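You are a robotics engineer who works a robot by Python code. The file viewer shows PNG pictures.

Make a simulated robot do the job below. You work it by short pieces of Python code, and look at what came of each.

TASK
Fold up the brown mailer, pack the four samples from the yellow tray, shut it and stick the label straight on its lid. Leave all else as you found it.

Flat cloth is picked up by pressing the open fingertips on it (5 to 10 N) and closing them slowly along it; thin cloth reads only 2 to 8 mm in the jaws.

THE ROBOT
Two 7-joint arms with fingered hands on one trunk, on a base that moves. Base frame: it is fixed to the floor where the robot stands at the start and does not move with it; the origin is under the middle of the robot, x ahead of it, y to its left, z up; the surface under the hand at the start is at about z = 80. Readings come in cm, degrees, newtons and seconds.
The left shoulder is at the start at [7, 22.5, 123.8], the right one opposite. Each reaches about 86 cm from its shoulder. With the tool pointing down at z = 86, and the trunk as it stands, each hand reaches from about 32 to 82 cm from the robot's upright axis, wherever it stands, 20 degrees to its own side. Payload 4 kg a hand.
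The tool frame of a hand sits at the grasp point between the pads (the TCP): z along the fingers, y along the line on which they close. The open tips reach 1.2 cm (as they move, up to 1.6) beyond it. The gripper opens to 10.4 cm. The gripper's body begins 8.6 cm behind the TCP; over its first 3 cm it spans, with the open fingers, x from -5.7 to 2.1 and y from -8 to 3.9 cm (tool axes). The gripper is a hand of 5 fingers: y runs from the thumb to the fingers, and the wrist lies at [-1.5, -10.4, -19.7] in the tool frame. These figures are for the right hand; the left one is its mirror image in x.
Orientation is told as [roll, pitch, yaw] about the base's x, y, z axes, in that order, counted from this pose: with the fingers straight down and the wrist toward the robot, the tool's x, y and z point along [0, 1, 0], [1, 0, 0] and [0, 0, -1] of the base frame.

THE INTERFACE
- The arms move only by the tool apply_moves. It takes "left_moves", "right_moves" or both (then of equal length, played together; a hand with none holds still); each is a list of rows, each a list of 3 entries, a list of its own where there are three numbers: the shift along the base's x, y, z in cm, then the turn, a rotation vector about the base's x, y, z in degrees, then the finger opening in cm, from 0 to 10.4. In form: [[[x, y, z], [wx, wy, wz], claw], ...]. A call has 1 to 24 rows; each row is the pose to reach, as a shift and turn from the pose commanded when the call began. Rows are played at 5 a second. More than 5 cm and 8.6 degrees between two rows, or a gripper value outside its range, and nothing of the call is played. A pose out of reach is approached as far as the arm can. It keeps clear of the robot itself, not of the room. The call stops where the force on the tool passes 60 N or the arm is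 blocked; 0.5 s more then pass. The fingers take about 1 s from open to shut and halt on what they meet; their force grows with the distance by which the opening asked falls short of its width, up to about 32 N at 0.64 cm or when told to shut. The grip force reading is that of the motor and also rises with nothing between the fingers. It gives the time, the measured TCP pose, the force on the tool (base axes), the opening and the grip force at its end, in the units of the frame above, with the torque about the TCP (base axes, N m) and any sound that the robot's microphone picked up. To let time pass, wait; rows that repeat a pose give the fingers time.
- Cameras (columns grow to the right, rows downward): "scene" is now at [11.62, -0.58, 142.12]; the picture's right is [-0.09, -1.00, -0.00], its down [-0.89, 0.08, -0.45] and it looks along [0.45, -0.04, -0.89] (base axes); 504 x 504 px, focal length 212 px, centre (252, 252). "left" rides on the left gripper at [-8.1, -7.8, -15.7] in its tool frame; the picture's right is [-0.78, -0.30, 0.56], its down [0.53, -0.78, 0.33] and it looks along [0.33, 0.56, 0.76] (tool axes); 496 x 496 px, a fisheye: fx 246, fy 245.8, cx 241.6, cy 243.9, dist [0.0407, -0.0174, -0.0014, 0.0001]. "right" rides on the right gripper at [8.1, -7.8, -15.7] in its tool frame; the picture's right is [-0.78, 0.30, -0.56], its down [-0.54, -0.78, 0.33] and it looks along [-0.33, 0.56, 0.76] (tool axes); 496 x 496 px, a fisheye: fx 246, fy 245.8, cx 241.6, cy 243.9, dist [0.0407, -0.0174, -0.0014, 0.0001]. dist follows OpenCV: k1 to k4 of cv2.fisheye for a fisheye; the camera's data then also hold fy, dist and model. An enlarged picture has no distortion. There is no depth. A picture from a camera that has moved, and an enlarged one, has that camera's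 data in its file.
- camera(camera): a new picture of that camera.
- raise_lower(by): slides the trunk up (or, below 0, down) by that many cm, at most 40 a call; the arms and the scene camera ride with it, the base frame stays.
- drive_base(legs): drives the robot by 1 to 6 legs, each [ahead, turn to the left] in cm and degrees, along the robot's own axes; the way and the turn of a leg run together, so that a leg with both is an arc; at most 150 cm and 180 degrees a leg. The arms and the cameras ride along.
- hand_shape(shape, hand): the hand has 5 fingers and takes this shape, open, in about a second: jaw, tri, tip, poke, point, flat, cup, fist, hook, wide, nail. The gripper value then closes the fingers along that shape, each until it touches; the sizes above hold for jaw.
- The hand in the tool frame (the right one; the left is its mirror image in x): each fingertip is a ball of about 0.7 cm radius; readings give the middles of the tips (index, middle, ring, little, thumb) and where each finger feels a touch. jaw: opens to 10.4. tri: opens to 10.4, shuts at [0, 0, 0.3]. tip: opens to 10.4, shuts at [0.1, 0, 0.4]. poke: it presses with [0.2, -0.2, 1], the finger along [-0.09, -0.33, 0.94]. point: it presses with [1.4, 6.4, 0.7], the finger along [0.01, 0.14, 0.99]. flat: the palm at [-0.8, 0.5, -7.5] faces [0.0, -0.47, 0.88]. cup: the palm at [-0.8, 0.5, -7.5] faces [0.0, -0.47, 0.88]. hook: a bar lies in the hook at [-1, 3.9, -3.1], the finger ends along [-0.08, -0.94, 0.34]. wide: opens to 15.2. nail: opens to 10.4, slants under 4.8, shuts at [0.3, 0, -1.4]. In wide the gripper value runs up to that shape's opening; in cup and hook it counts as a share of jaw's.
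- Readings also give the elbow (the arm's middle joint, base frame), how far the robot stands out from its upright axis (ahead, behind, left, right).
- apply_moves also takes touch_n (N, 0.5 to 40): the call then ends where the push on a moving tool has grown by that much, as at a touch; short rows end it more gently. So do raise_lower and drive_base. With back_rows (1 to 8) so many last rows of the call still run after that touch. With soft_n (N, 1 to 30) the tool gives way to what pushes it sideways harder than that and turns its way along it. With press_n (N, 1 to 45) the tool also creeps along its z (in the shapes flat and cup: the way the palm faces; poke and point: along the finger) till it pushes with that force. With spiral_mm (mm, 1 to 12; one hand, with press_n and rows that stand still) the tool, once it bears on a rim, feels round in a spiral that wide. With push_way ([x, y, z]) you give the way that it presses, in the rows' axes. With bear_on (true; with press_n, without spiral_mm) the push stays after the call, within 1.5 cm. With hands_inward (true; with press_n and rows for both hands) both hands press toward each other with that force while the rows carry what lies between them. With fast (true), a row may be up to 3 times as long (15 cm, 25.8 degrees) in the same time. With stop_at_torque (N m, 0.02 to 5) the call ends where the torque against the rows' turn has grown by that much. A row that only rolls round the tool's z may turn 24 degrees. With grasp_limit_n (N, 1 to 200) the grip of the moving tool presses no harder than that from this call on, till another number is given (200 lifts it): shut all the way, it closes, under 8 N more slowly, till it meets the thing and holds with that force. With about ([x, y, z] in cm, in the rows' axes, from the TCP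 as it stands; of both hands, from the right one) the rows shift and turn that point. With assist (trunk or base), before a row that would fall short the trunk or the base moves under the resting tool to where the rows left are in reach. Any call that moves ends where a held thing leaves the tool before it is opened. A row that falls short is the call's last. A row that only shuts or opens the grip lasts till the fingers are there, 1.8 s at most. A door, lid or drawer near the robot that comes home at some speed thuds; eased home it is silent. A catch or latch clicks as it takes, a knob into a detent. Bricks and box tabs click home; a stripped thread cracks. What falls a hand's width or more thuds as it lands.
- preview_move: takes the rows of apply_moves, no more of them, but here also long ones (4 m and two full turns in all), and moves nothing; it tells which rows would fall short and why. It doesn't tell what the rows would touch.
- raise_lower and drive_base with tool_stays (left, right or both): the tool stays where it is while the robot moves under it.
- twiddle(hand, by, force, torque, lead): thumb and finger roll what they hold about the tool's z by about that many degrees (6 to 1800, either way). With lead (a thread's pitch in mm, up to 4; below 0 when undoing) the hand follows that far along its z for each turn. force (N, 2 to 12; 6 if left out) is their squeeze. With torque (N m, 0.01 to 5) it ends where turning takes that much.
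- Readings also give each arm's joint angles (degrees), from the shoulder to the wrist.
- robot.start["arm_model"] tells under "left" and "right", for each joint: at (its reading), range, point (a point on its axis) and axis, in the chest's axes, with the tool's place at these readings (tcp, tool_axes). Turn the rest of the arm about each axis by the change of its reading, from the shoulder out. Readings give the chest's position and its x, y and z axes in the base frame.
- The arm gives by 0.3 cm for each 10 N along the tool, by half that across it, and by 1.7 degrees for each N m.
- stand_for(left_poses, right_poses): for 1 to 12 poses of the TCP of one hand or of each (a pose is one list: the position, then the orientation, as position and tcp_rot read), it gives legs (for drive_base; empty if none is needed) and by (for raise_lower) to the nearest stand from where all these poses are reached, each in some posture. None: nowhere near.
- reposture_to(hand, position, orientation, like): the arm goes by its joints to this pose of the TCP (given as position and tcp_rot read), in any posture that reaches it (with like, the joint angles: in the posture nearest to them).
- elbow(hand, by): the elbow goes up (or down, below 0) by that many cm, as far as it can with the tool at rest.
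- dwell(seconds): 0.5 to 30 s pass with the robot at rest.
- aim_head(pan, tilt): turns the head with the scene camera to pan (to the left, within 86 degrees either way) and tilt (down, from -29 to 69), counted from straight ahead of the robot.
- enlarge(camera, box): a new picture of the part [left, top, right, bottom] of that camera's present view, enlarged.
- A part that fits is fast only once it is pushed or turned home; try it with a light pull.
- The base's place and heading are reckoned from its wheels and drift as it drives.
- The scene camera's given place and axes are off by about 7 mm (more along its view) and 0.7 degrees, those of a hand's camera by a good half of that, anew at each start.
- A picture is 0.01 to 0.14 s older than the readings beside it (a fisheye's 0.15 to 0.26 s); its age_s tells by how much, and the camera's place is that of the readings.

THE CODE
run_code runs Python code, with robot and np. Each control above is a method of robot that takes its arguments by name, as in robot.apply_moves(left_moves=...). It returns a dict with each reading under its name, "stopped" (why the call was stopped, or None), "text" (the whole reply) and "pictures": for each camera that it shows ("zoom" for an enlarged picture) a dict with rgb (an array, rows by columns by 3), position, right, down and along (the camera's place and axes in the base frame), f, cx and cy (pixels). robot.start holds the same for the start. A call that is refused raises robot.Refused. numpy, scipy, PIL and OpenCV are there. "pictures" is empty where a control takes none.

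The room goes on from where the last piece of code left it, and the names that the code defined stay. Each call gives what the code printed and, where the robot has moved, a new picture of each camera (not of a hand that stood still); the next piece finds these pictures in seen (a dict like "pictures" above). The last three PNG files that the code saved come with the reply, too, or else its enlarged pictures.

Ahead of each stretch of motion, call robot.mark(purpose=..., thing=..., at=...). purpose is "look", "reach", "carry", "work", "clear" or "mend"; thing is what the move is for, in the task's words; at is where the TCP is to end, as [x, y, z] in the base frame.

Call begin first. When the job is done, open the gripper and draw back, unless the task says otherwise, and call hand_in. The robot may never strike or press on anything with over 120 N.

Request:
begin()

```text
The code runs in /workdir/runs/start0.
clock: 0.0
left_position: [44.54, 14.4, 99.14]
left_tcp_rot: [0.0, 0.1, 0.0]
left_ft_force: [0.0, 0.2, 0.9]
left_ft_torque: [0.03, -0.02, 0.0]
left_gripper_width: 10.34
left_gripper_force: 0.0
left_shape: jaw
left_fingertips: [[-0.62, 5.8, 0.34], [1.02, 5.99, 0.38], [2.78, 5.98, -0.02], [4.25, 5.73, -1.93], [-0.07, -5.79, 0.15]]
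left_joint angles: [16.4, -2.5, -13.8, 134.9, -7.9, -115.2, 8.7]
left_elbow: [18.05, 20.72, 92.7]
right_position: [41.92, -28.95, 98.42]
right_tcp_rot: [0.1, 0.1, -0.1]
right_ft_force: [0.2, 0.0, -0.6]
right_ft_torque: [0.03, 0.0, -0.02]
right_gripper_width: 10.36
right_gripper_force: 0.1
right_shape: jaw
right_fingertips: [[0.64, 5.86, 0.29], [-1.19, 5.87, 0.37], [-2.82, 5.83, -0.01], [-4.42, 5.71, -1.91], [-0.06, -5.87, 0.16]]
right_joint angles: [50.7, 82.1, -62.1, 138.9, 45.6, -67.4, 63.7]
right_elbow: [12.31, -54.91, 120.61]
trunk travel left (down, up): [-73.3, 20.7]
robot x, y, heading: [-0.25, -0.11, 0.2]
stands out: [52.1, 27.0, 30.8, 61.9]
chest position: [-0.02, -0.12, 123.74]
chest axes: [[1.0, 0.0, -0.0001], [0.0, 1.0, 0.0001], [0.0001, -0.0001, 1.0]]
head pan, tilt: [-4.9, 63.5]
at 0 s; pictures: scene, right, left
```

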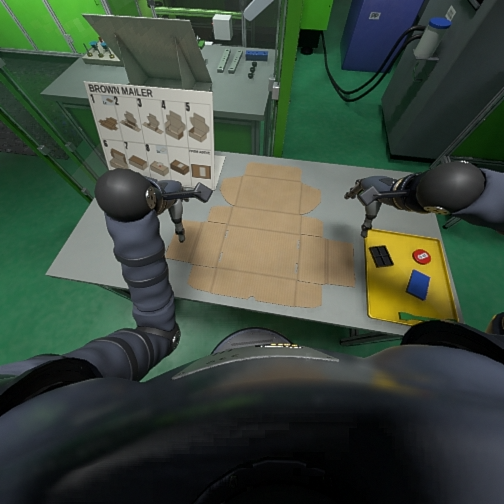

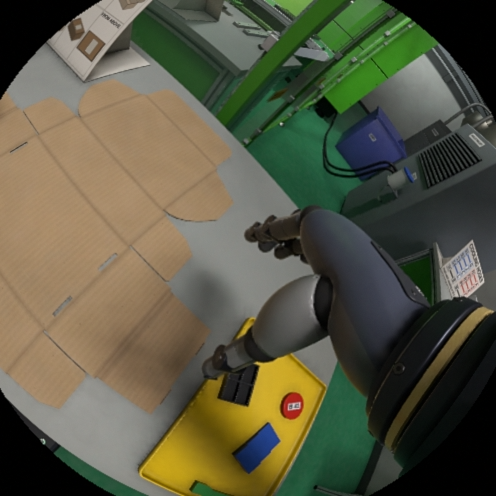

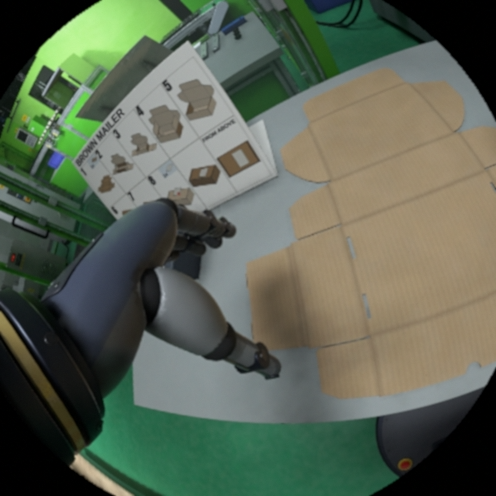

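```python
from PIL import Image
import os
print(robot.start.keys())
print({k:(v if k!='rgb' else v.shape) for k,v in robot.start['pictures']['scene'].items()})
def save(p,name):
    Image.fromarray(np.asarray(p['rgb']).astype('uint8')).save(name)
z=robot.enlarge(camera='scene',box=[80,75,230,225]); print(z['text']); save(z['pictures']['zoom'],'a.png')
print({k:(v if k!='rgb' else v.shape) for k,v in z['pictures']['zoom'].items()})
z2=robot.enlarge(camera='scene',box=[160,135,370,345]); save(z2['pictures']['zoom'],'b.png')
z3=robot.enlarge(camera='scene',box=[350,210,480,340]); save(z3['pictures']['zoom'],'c.png')
print(robot.start['arm_model'])
```

```text
dict_keys(['stopped', 'text', 'clock', 'left_position', 'left_tcp_rot', 'left_ft_force', 'left_ft_torque', 'left_gripper_width', 'left_gripper_force', 'left_shape', 'left_fingertips', 'left_joint angles', 'left_elbow', 'right_position', 'right_tcp_rot', 'right_ft_force', 'right_ft_torque', 'right_gripper_width', 'right_gripper_force', 'right_shape', 'right_fingertips', 'right_joint angles', 'right_elbow', 'trunk travel left (down, up)', 'robot x, y, heading', 'stands out', 'chest position', 'chest axes', 'head pan, tilt', 'pictures', 'arm_model'])
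{'position': array([ 11.62,  -0.58, 142.12]), 'right': array([-8.560e-02, -9.963e-01, -1.000e-04]), 'down': array([-0.8914,  0.0767, -0.4467]), 'along': array([ 0.445 , -0.0381, -0.8947]), 'f': 211.7, 'cx': 252.0, 'cy': 252.0, 'age_s': 0.04, 'rgb': (504, 504, 3)}
3.36 times; it has an f, cx and cy of its own
{'position': array([ 11.62,  -0.58, 142.12]), 'right': array([-8.560e-02, -9.963e-01, -1.000e-04]), 'down': array([-0.8914,  0.0767, -0.4467]), 'along': array([ 0.445 , -0.0381, -0.8947]), 'f': 711.5, 'cx': 577.9, 'cy': 594.7, 'age_s': 0.04, 'rgb': (504, 504, 3)}
{'left': {'at': [16.36, -2.54, -13.78, 134.95, -7.89, -115.17, 8.71], 'range': [[-66.0, 170.0], [-23.0, 147.0], [-147.0, 147.0], [2.0, 144.0], [-164.0, 164.0], [-115.0, 115.0], [-172.0, 172.0]], 'point': [[6.98, 15.52, 0.01], [6.98, 22.52, 0.0], [9.77, 22.08, -9.48], [18.13, 20.57, -31.06], [24.39, 18.82, -23.3], [34.06, 15.93, -4.8], [37.37, 15.93, -9.19]], 'axis': [[0.0, -1.0, 0.0001], [0.9595, 0.0, 0.2818], [-0.2815, 0.0445, 0.9585], [-0.2407, -0.9703, -0.0256], [-0.4585, 0.1369, -0.8781], [-0.121, -0.9885, -0.091], [-0.6018, 0.0001, 0.7986]], 'slides': [False, False, False, False, False, False, False], 'tcp': [44.5, 14.43, -24.52], 'tool_axes': [[0.0001, 1.0, -0.0001], [1.0, -0.0001, 0.0], [0.0, -0.0001, -1.0]]}, 'right': {'at': [50.69, 82.09, -62.12, 138.94, 45.64, -67.37, 63.7], 'range': [[-66.0, 170.0], [-23.0, 147.0], [-147.0, 147.0], [2.0, 144.0], [-164.0, 164.0], [-115.0, 115.0], [-172.0, 172.0]], 'point': [[6.98, -15.48, 0.01], [6.98, -22.48, 0.01], [8.04, -32.29, -0.85], [12.44, -54.93, -3.25], [19.6, -47.84, -4.25], [31.39, -30.42, -5.54], [34.7, -30.42, -9.93]], 'axis': [[0.0, -1.0, 0.0001], [-0.6334, -0.0001, -0.7739], [0.1065, -0.9905, -0.087], [0.2014, -0.0642, 0.9774], [0.5593, 0.8267, -0.0609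], [0.7157, -0.4445, 0.5387], [0.6013, -0.0003, -0.799]], 'slides': [False, False, False, False, False, False, False], 'tcp': [41.82, -28.92, -25.27], 'tool_axes': [[0.0014, 1.0, 0.0008], [1.0, -0.0014, -0.0007], [-0.0007, 0.0008, -1.0]]}}
at 0 s; pictures: a.png, b.png, c.png
```

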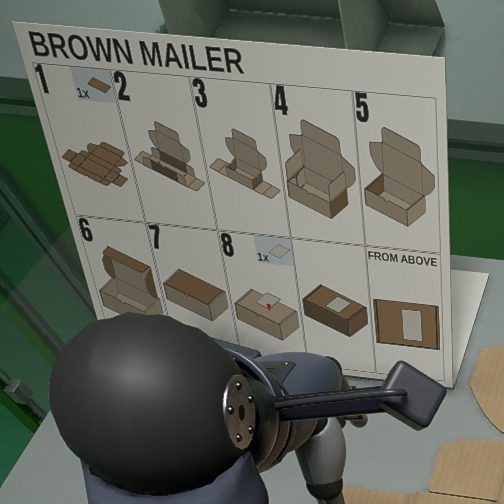

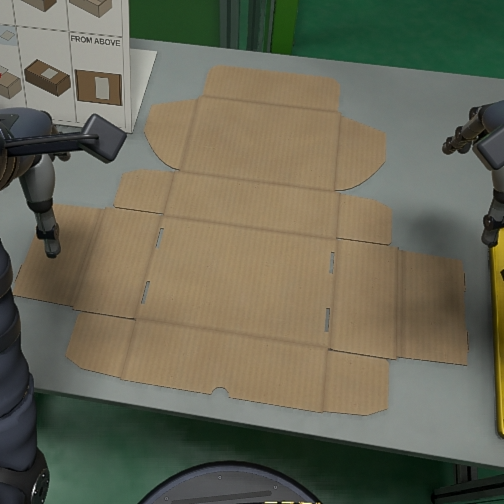

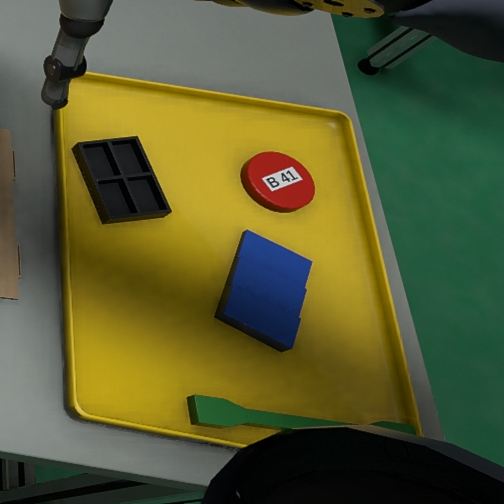

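```python
def zoom(cam,box,name,scale=2):
    z=robot.enlarge(camera=cam,box=box); p=z['pictures']['zoom']
    im=Image.fromarray(np.asarray(p['rgb']).astype('uint8'))
    if scale!=1: im=im.resize((int(im.width*scale),int(im.height*scale)),Image.LANCZOS)
    im.save(name); return p
zoom('scene',[92,90,160,150],'a.png')
zoom('scene',[150,95,218,155],'b.png')
zoom('scene',[100,135,220,195],'c.png')
```

```text
at 0 s; pictures: a.png, b.png, c.png
```

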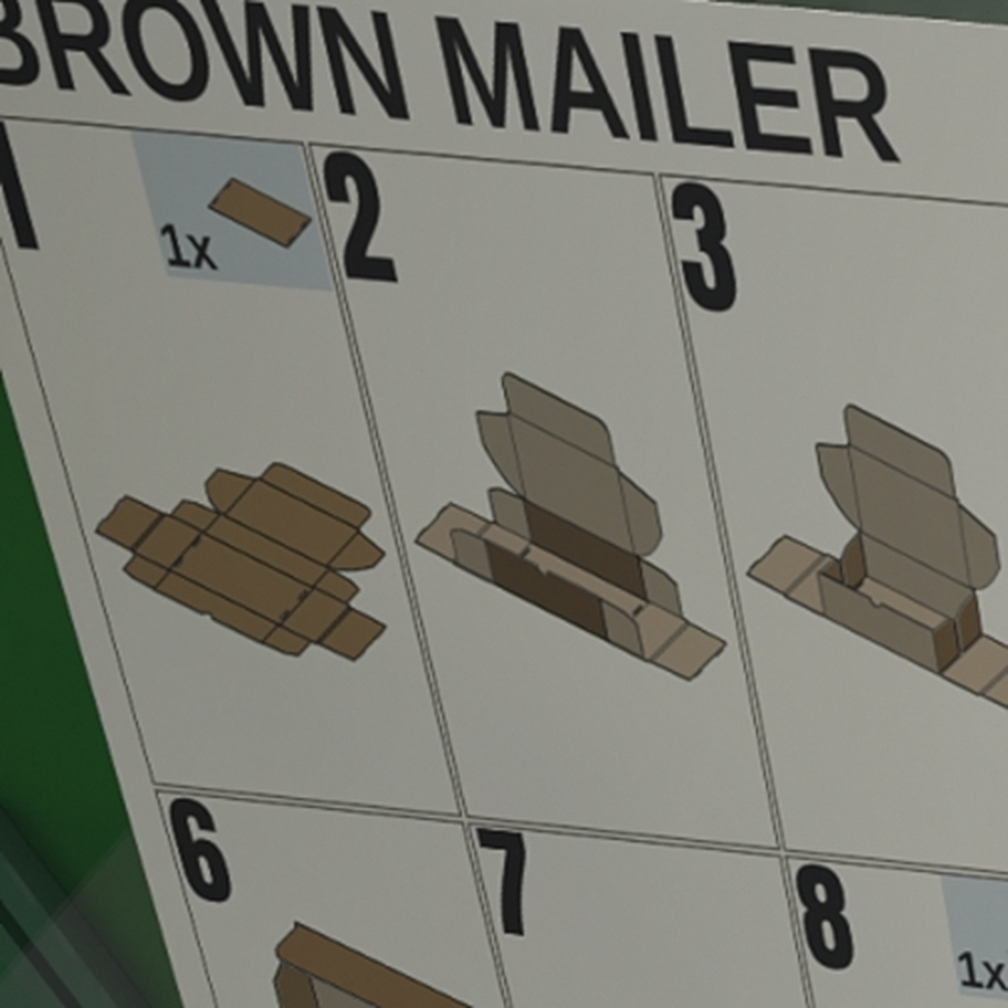

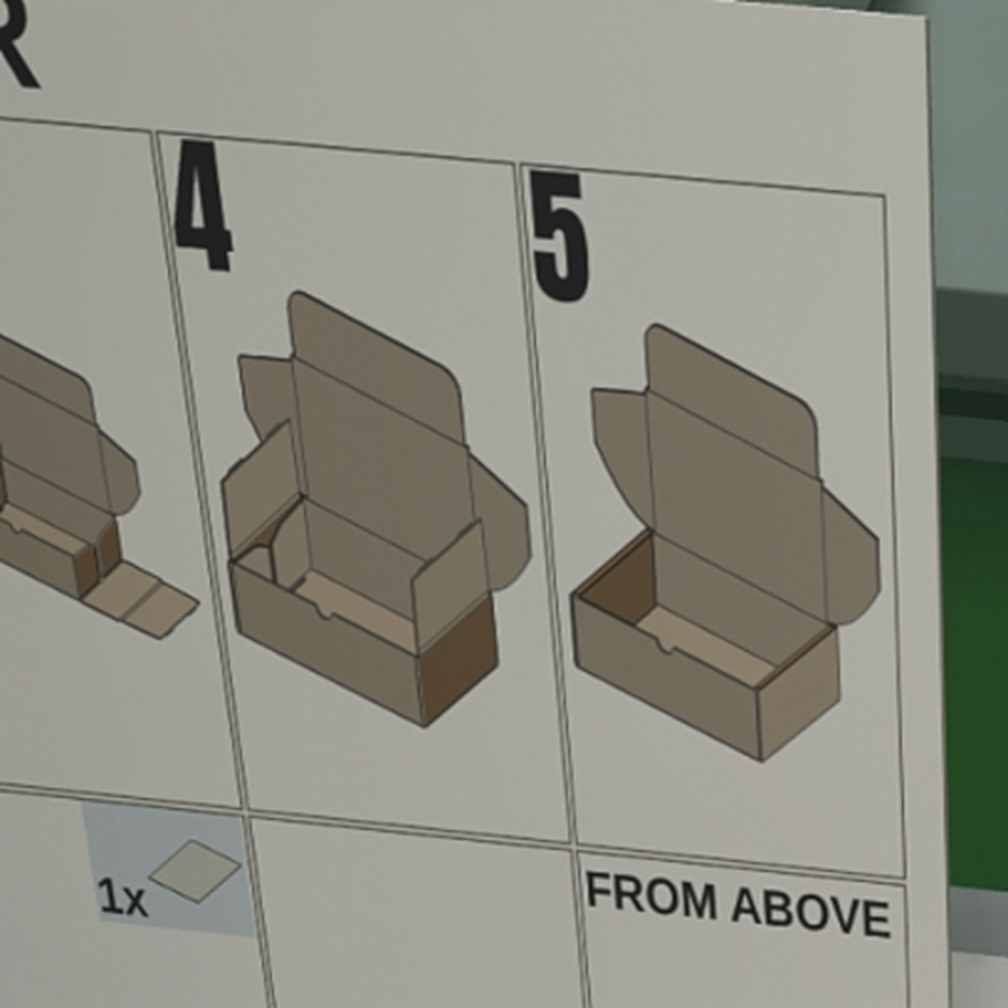

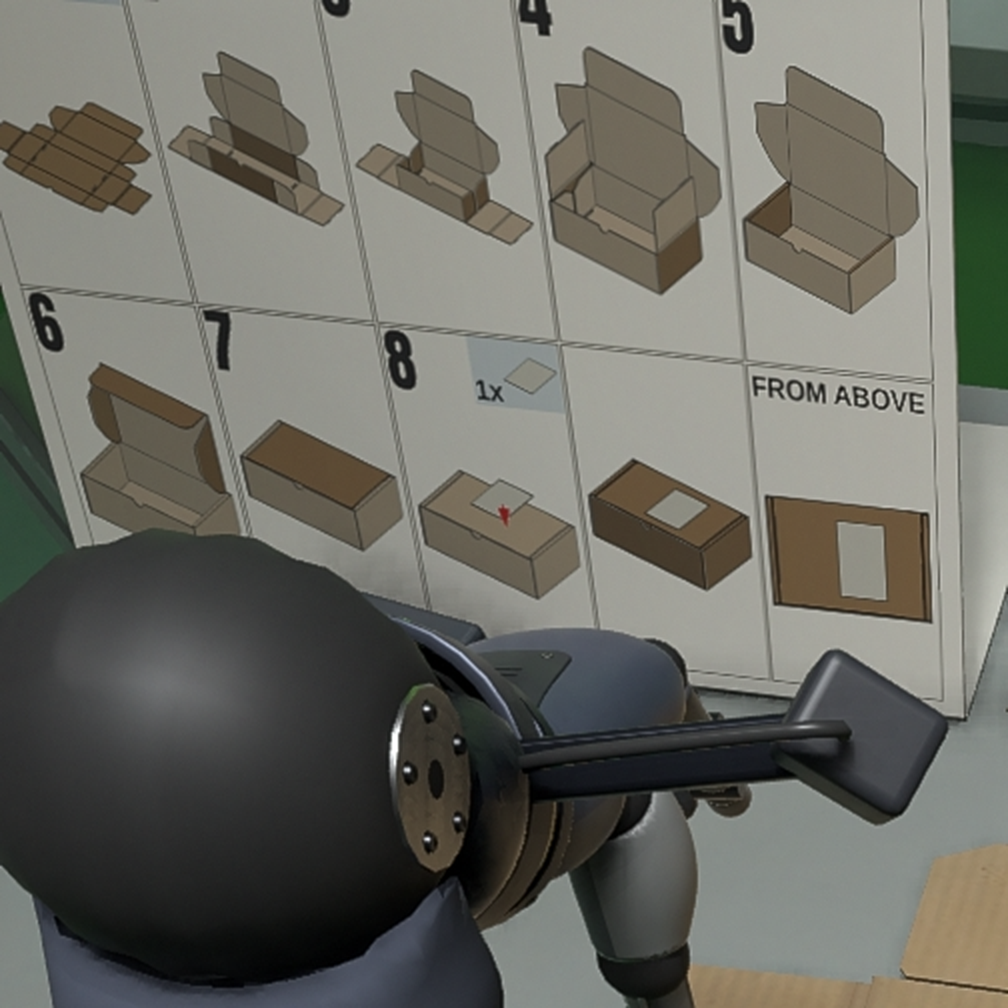

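```python
zoom('left',[80,40,290,250],'a.png')
zoom('left',[130,190,260,320],'b.png')
zoom('scene',[40,160,220,320],'c.png')
```

```text
at 0 s; pictures: a.png, b.png, c.png
```

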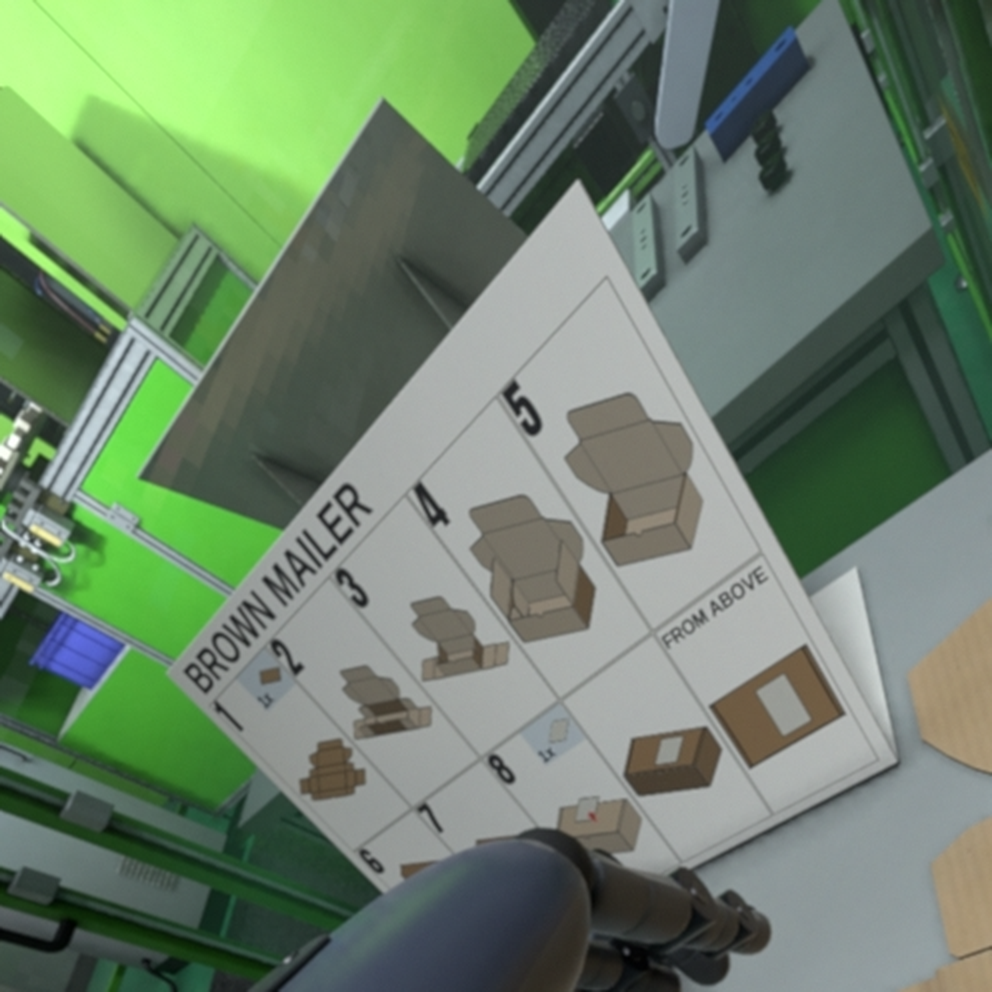

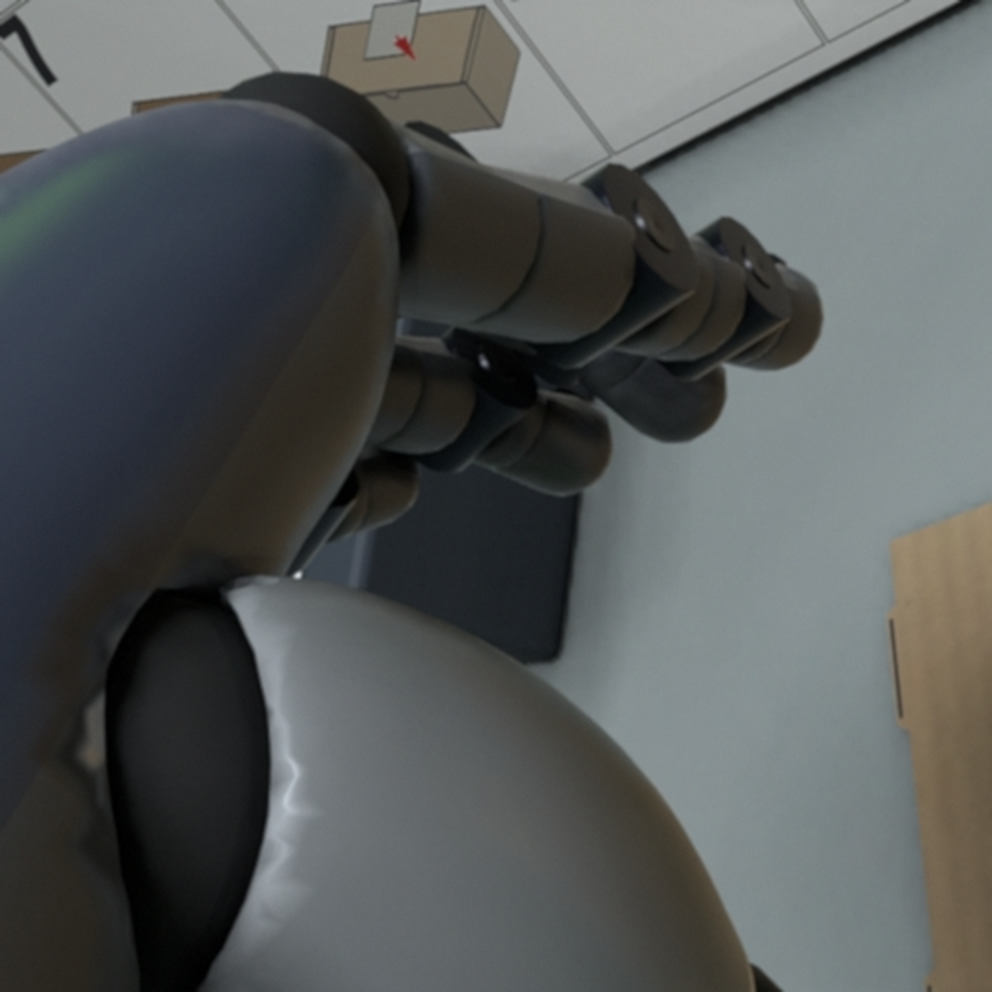

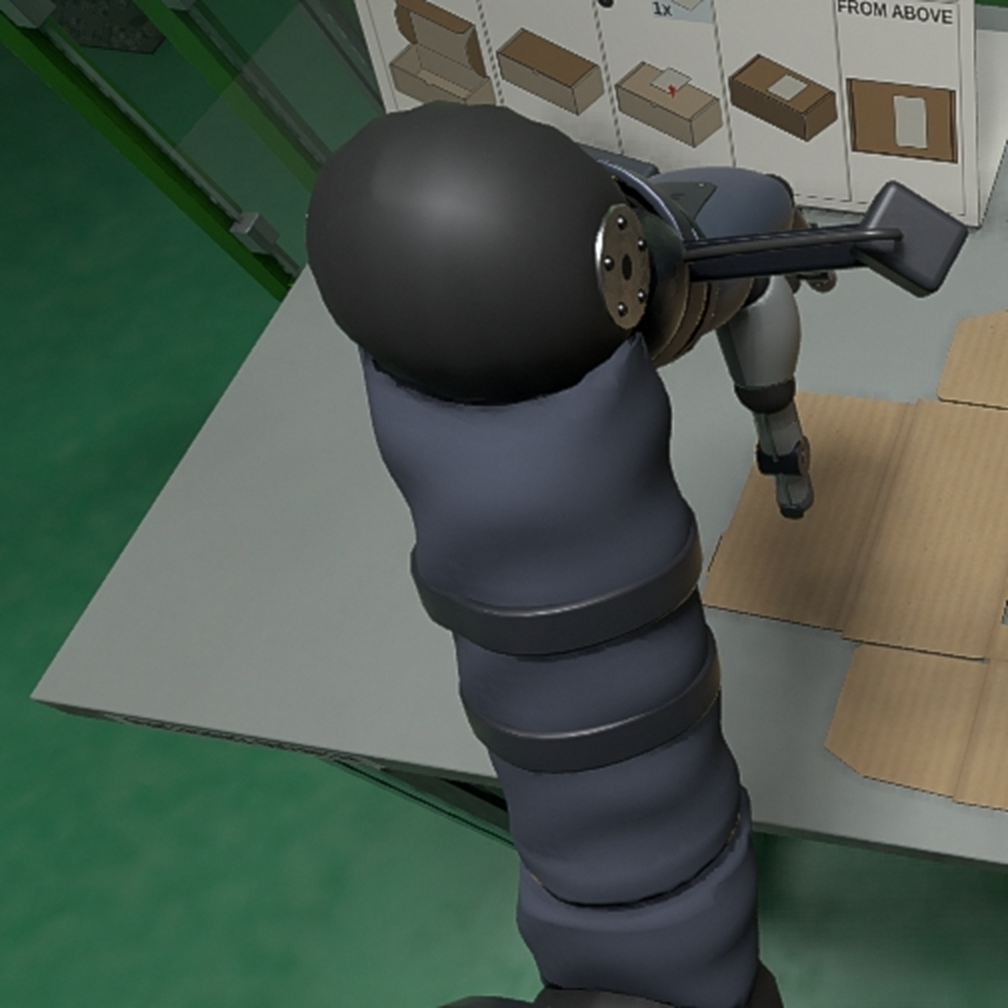

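```python
import cv2
from scipy.spatial.transform import Rotation as Rot
from PIL import ImageDraw
np.set_printoptions(precision=2,suppress=True,linewidth=160)
def proj(p,P):
    P=np.asarray(P,float); d=P-np.asarray(p['position'])
    x=d@np.asarray(p['right']); y=d@np.asarray(p['down']); z=d@np.asarray(p['along'])
    if p.get('dist') is not None and p.get('model') is not None:
        r=np.hypot(x,y); th=np.arctan2(r,z); k=p['dist']
        td=th*(1+k[0]*th**2+k[1]*th**4+k[2]*th**6+k[3]*th**8)
        s=td/np.maximum(r,1e-9)
        return np.stack([p['cx']+p['f']*x*s,p['cy']+p.get('fy',p['f'])*y*s],-1)
    z=np.where(z>1e-3,z,1e-3)
    return np.stack([p['cx']+p['f']*x/z,p['cy']+p['f']*y/z],-1)
def ray(p,u,v):
    if p.get('dist') is not None and p.get('model') is not None:
        a=(u-p['cx'])/p['f']; b=(v-p['cy'])/p.get('fy',p['f']); td=np.hypot(a,b); th=td; k=p['dist']
        for i in range(20): th=td/(1+k[0]*th**2+k[1]*th**4+k[2]*th**6+k[3]*th**8)
        s=np.sin(th)/max(td,1e-9); c=np.array([a*s,b*s,np.cos(th)])
    else:
        c=np.array([(u-p['cx'])/p['f'],(v-p['cy'])/p['f'],1.]); c/=np.linalg.norm(c)
    return c[0]*np.asarray(p['right'])+c[1]*np.asarray(p['down'])+c[2]*np.asarray(p['along'])
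def hit(p,u,v,z=80,ax=2):
    d=ray(p,u,v); o=np.asarray(p['position']); return o+d*(z-o[ax])/d[ax]
def tri(*obs):
    A=np.zeros((3,3)); b=np.zeros(3); R=[]
    for p,u,v in obs:
        d=ray(p,u,v); M=np.eye(3)-np.outer(d,d); A+=M; b+=M@np.asarray(p['position']); R.append((M,np.asarray(p['position'])))
    X=np.linalg.solve(A,b); return X,[round(float(np.linalg.norm(M@(X-o))),2) for M,o in R]
def top(p,z,xr,yr,ppc=14,name=None,grid=5):
    xs=np.arange(xr[1],xr[0],-1/ppc); ys=np.arange(yr[1],yr[0],-1/ppc)
    X,Y=np.meshgrid(xs,ys,indexing='ij'); uv=proj(p,np.stack([X,Y,np.full_like(X,z)],-1)).astype('float32')
    im=cv2.remap(np.asarray(p['rgb']).astype('uint8'),uv[...,0]-0.5,uv[...,1]-0.5,cv2.INTER_CUBIC)
    I=Image.fromarray(im); 
    if grid:
        D=ImageDraw.Draw(I,'RGBA')
        for x in np.arange(np.ceil(xr[0]/grid)*grid,xr[1],grid):
            r=(xr[1]-x)*ppc; D.line([0,r,I.width,r],fill=(0,255,255,70)); D.text((2,r),'%g'%x,fill=(255,255,0,255))
        for y in np.arange(np.ceil(yr[0]/grid)*grid,yr[1],grid):
            c=(yr[1]-y)*ppc; D.line([c,0,c,I.height],fill=(0,255,255,70)); D.text((c+2,2),'%g'%y,fill=(255,255,0,255))
    if name: I.save(name)
    return I
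S0=robot.start['pictures']
print({k:(v if k!='rgb' else v.shape) for k,v in S0['left'].items()})
zb=robot.enlarge(camera='scene',box=[160,135,370,345])['pictures']['zoom']
top(zb,80,(22,78),(-35,30),16,'a.png')
top(S0['left'],80,(22,78),(-25,40),16,'b.png')
top(S0['right'],80,(22,78),(-55,10),16,'c.png')
```

```text
{'position': array([ 36.67,   6.29, 115.  ]), 'right': array([-0.3 , -0.78, -0.56]), 'down': array([-0.78,  0.54, -0.33]), 'along': array([ 0.56,  0.33, -0.76]), 'f': 246.0, 'cx': 241.6, 'cy': 243.9, 'fy': 245.8, 'dist': array([ 0.04, -0.02, -0.  ,  0.  ]), 'model': 'fisheye', 'age_s': 0.195, 'rgb': (496, 496, 3)}
at 0 s; pictures: a.png, b.png, c.png
```

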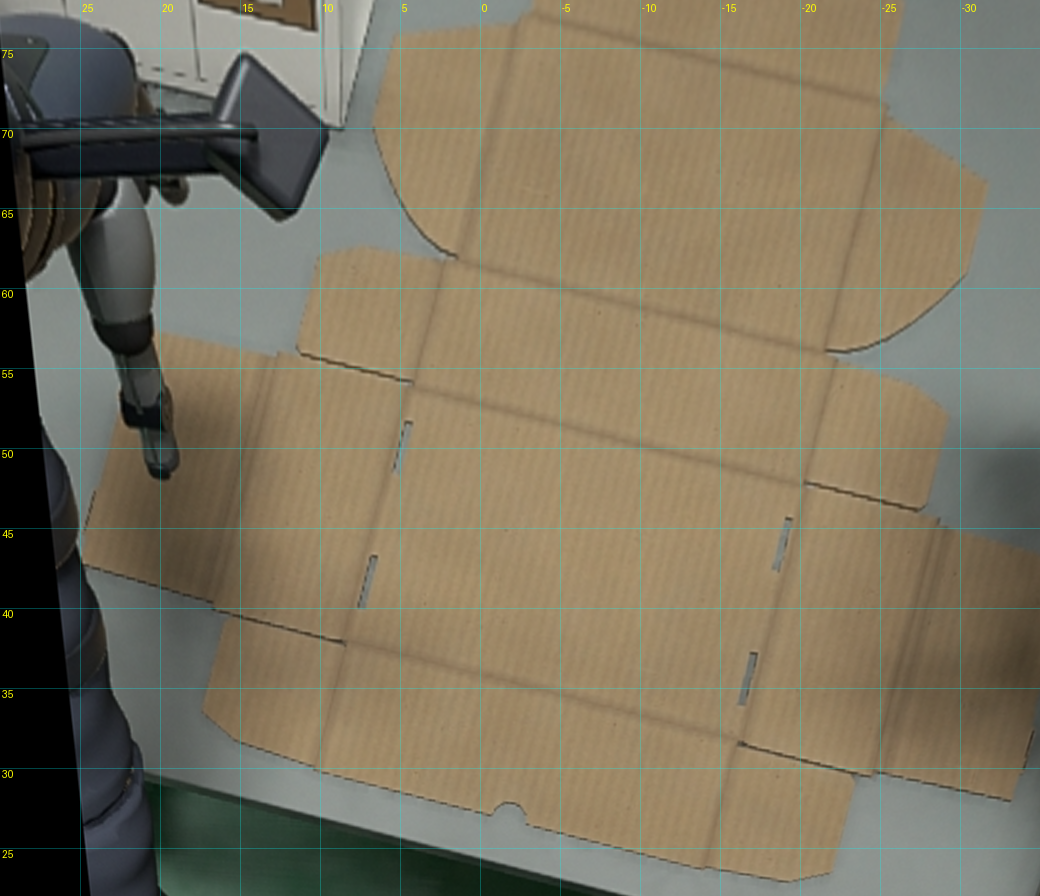

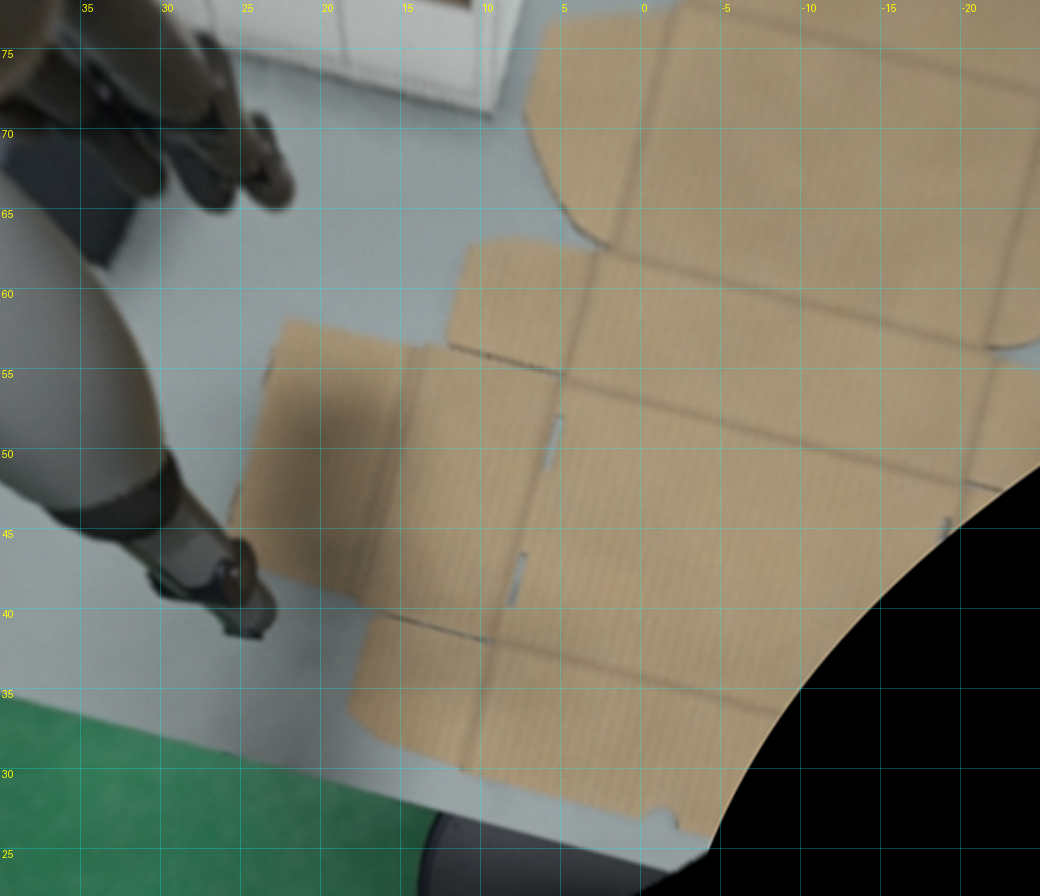

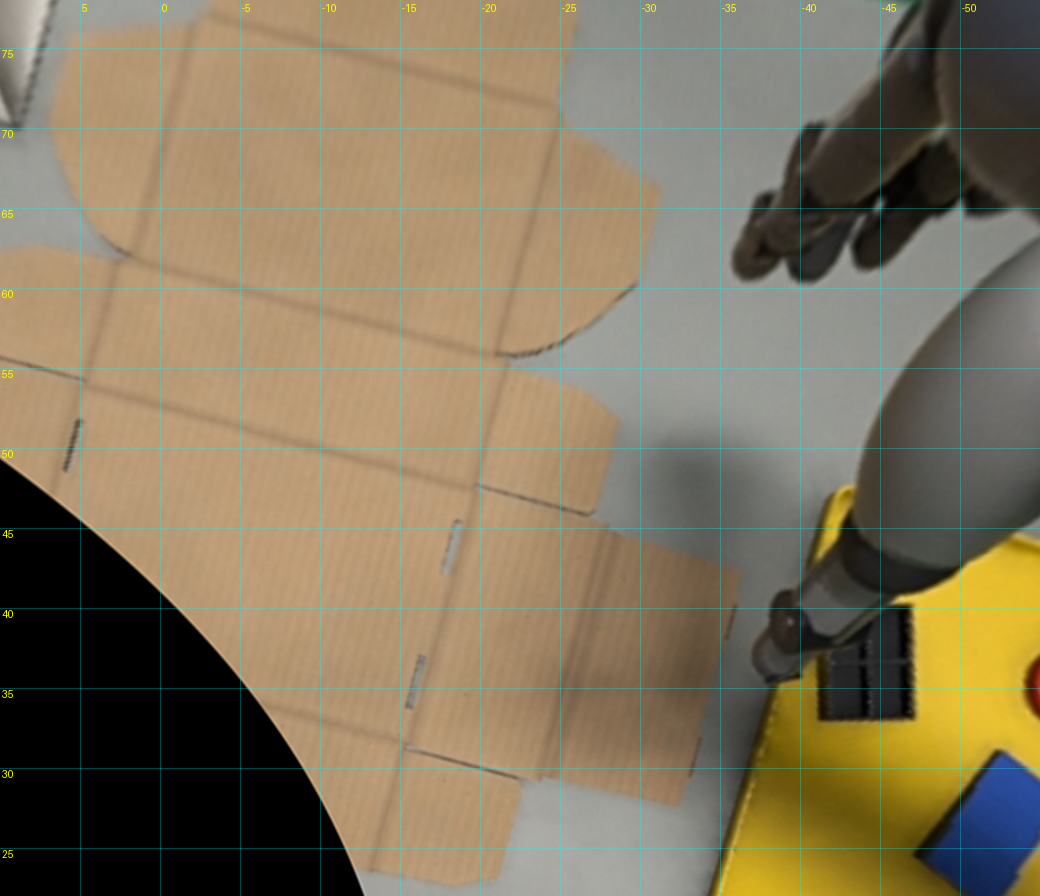

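```python
zr1=zoom('right',[60,240,230,420],'a.png')
zl1=zoom('left',[230,220,410,400],'b.png')
zs1=zoom('scene',[275,215,365,315],'c.png')
```

```text
at 0 s; pictures: a.png, b.png, c.png
```

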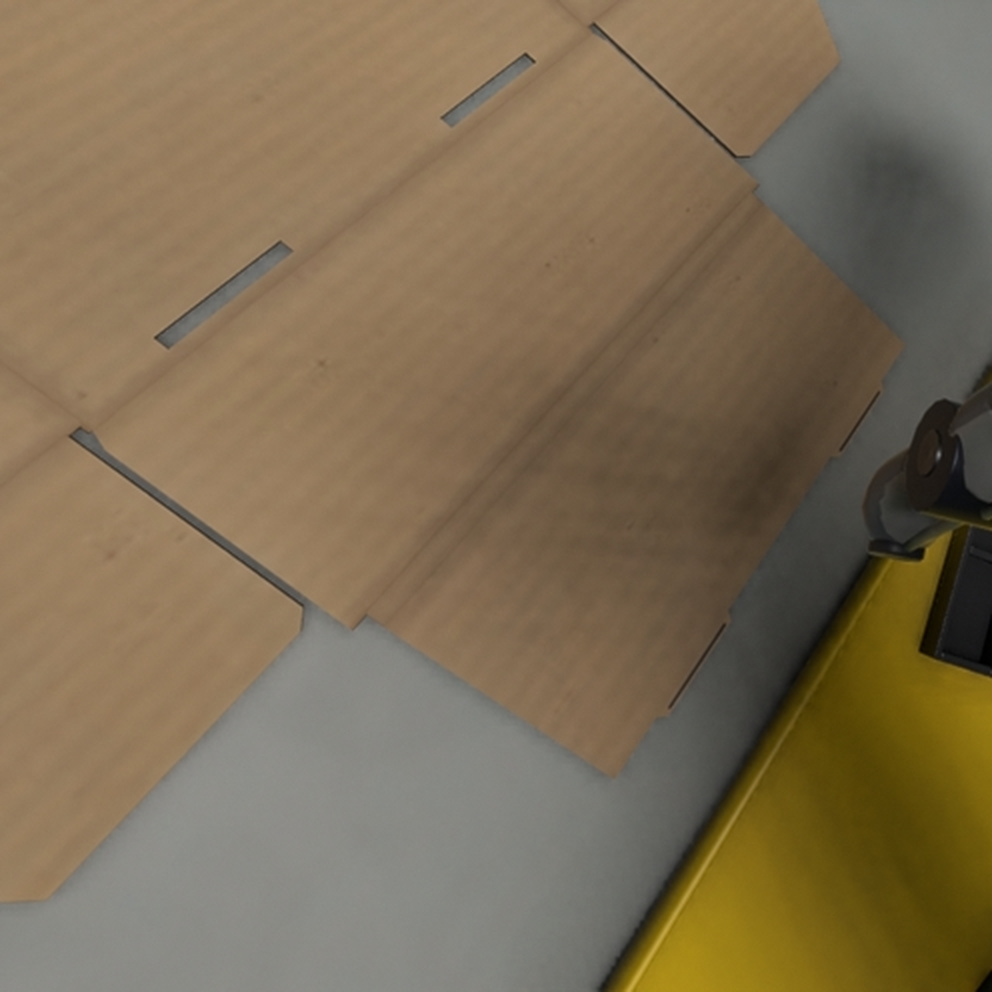

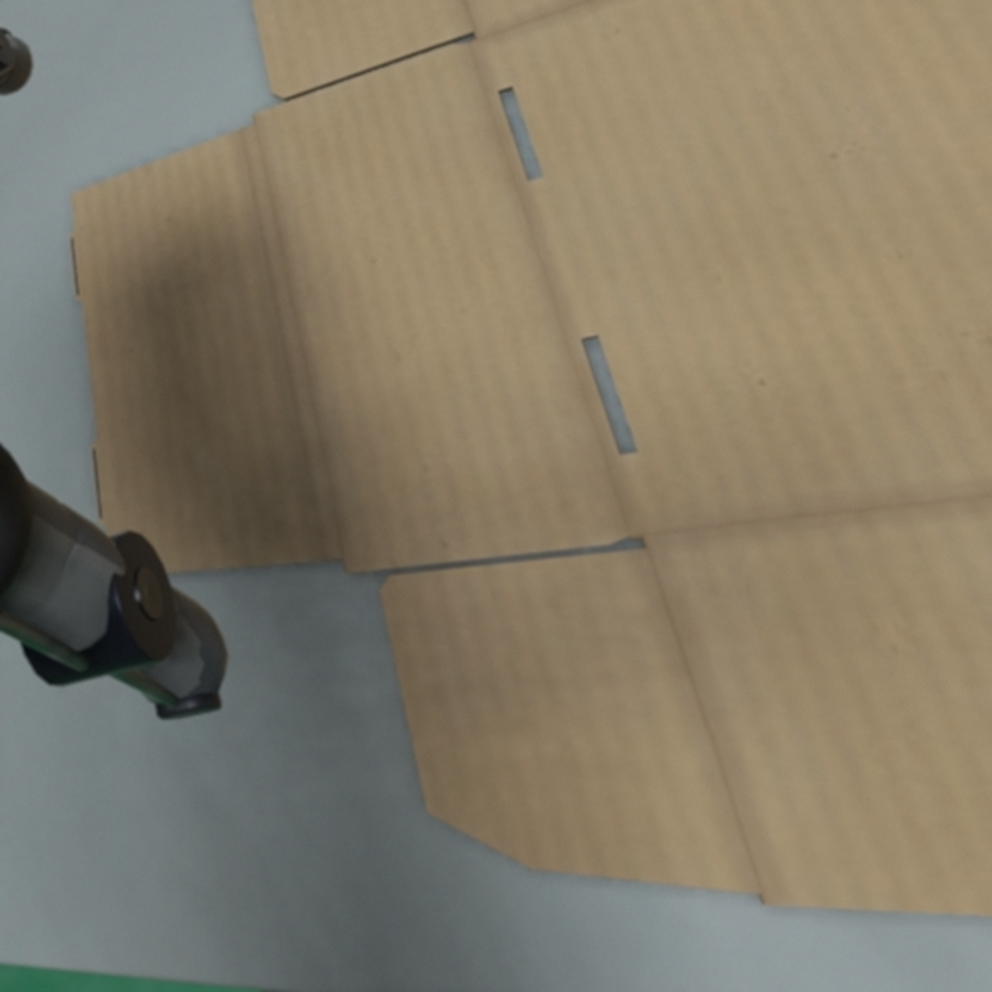

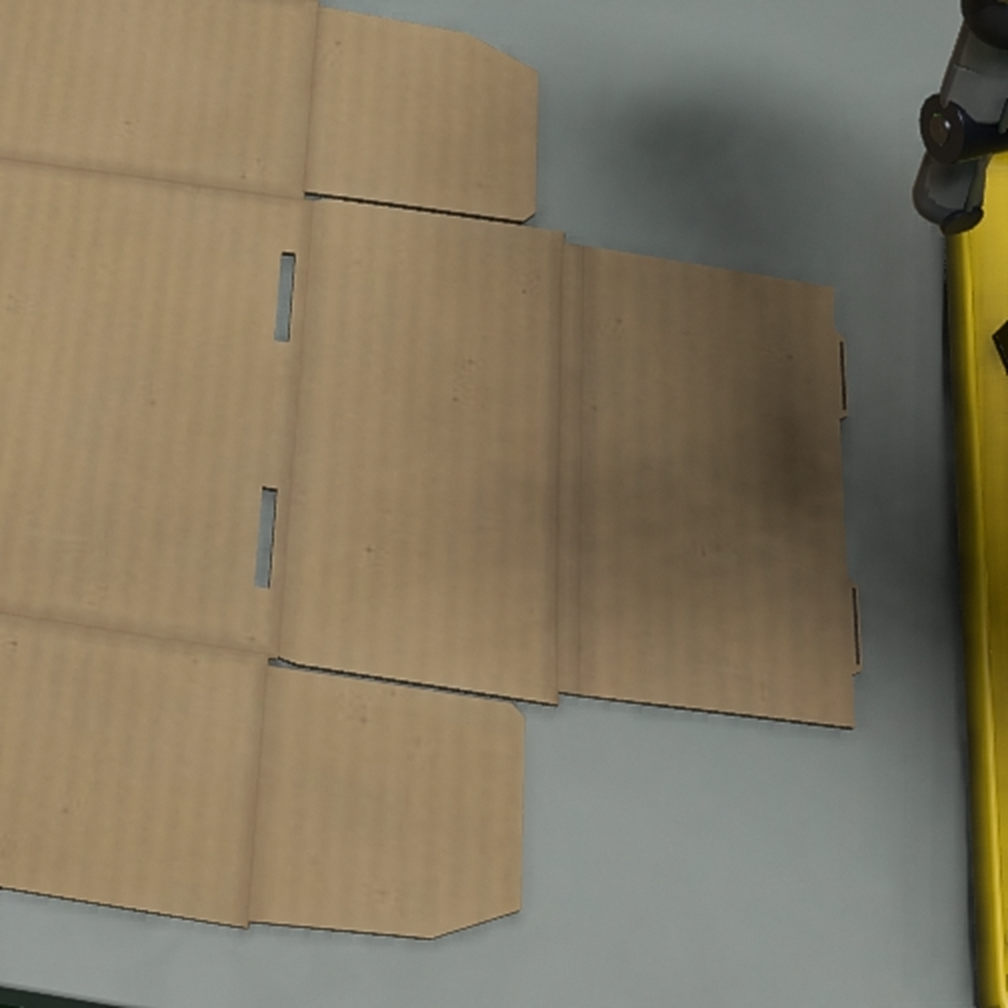

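```python
pts={'slot1FR':((535,61),(295,253)),'slot2NR':((167,349),(270,587)),'sideN':((353,629),(557,705)),'sideF':((759,187),(565,232)),
'innerN':((614,777),(854,728)),'innerF':((905,344),(834,288)),'fear1':((301,630),(525,716)),'fear2':((46,899),(520,910)),'bear1':((839,63),(539,74)),'bear2':((750,156),(535,213)),'FRc':((70,435),(269,665)),'BRc':((594,23),(305,192))}
for k,(a,b) in pts.items():
    print(k,*tri((zr1,a[0]/2,a[1]/2),(zs1,b[0]/2,b[1]/2)))
zs2=zoom('scene',[160,200,270,310],'a.png')
zs3=zoom('scene',[215,150,325,260],'b.png')
zr2=zoom('right',[60,60,250,250],'c.png')
```

```text
slot1FR [ 44.76 -18.97  81.71] [0.07, 0.07]
slot2NR [ 33.54 -16.05  81.46] [0.17, 0.17]
sideN [ 29.21 -23.81  81.23] [0.22, 0.22]
sideF [ 44.36 -27.59  82.45] [0.04, 0.04]
innerN [ 27.73 -32.21  81.28] [0.29, 0.29]
innerF [ 41.68 -35.46  82.38] [0.23, 0.23]
fear1 [ 28.92 -22.72  81.41] [0.23, 0.23]
fear2 [ 23.41 -21.3   81.17] [0.27, 0.27]
bear1 [ 50.07 -27.99  83.  ] [0.04, 0.04]
bear2 [ 45.19 -26.79  82.41] [0.07, 0.07]
FRc [ 31.2  -15.61  81.21] [0.19, 0.19]
BRc [ 47.02 -19.76  81.65] [0.03, 0.03]
at 0 s; pictures: a.png, b.png, c.png
```

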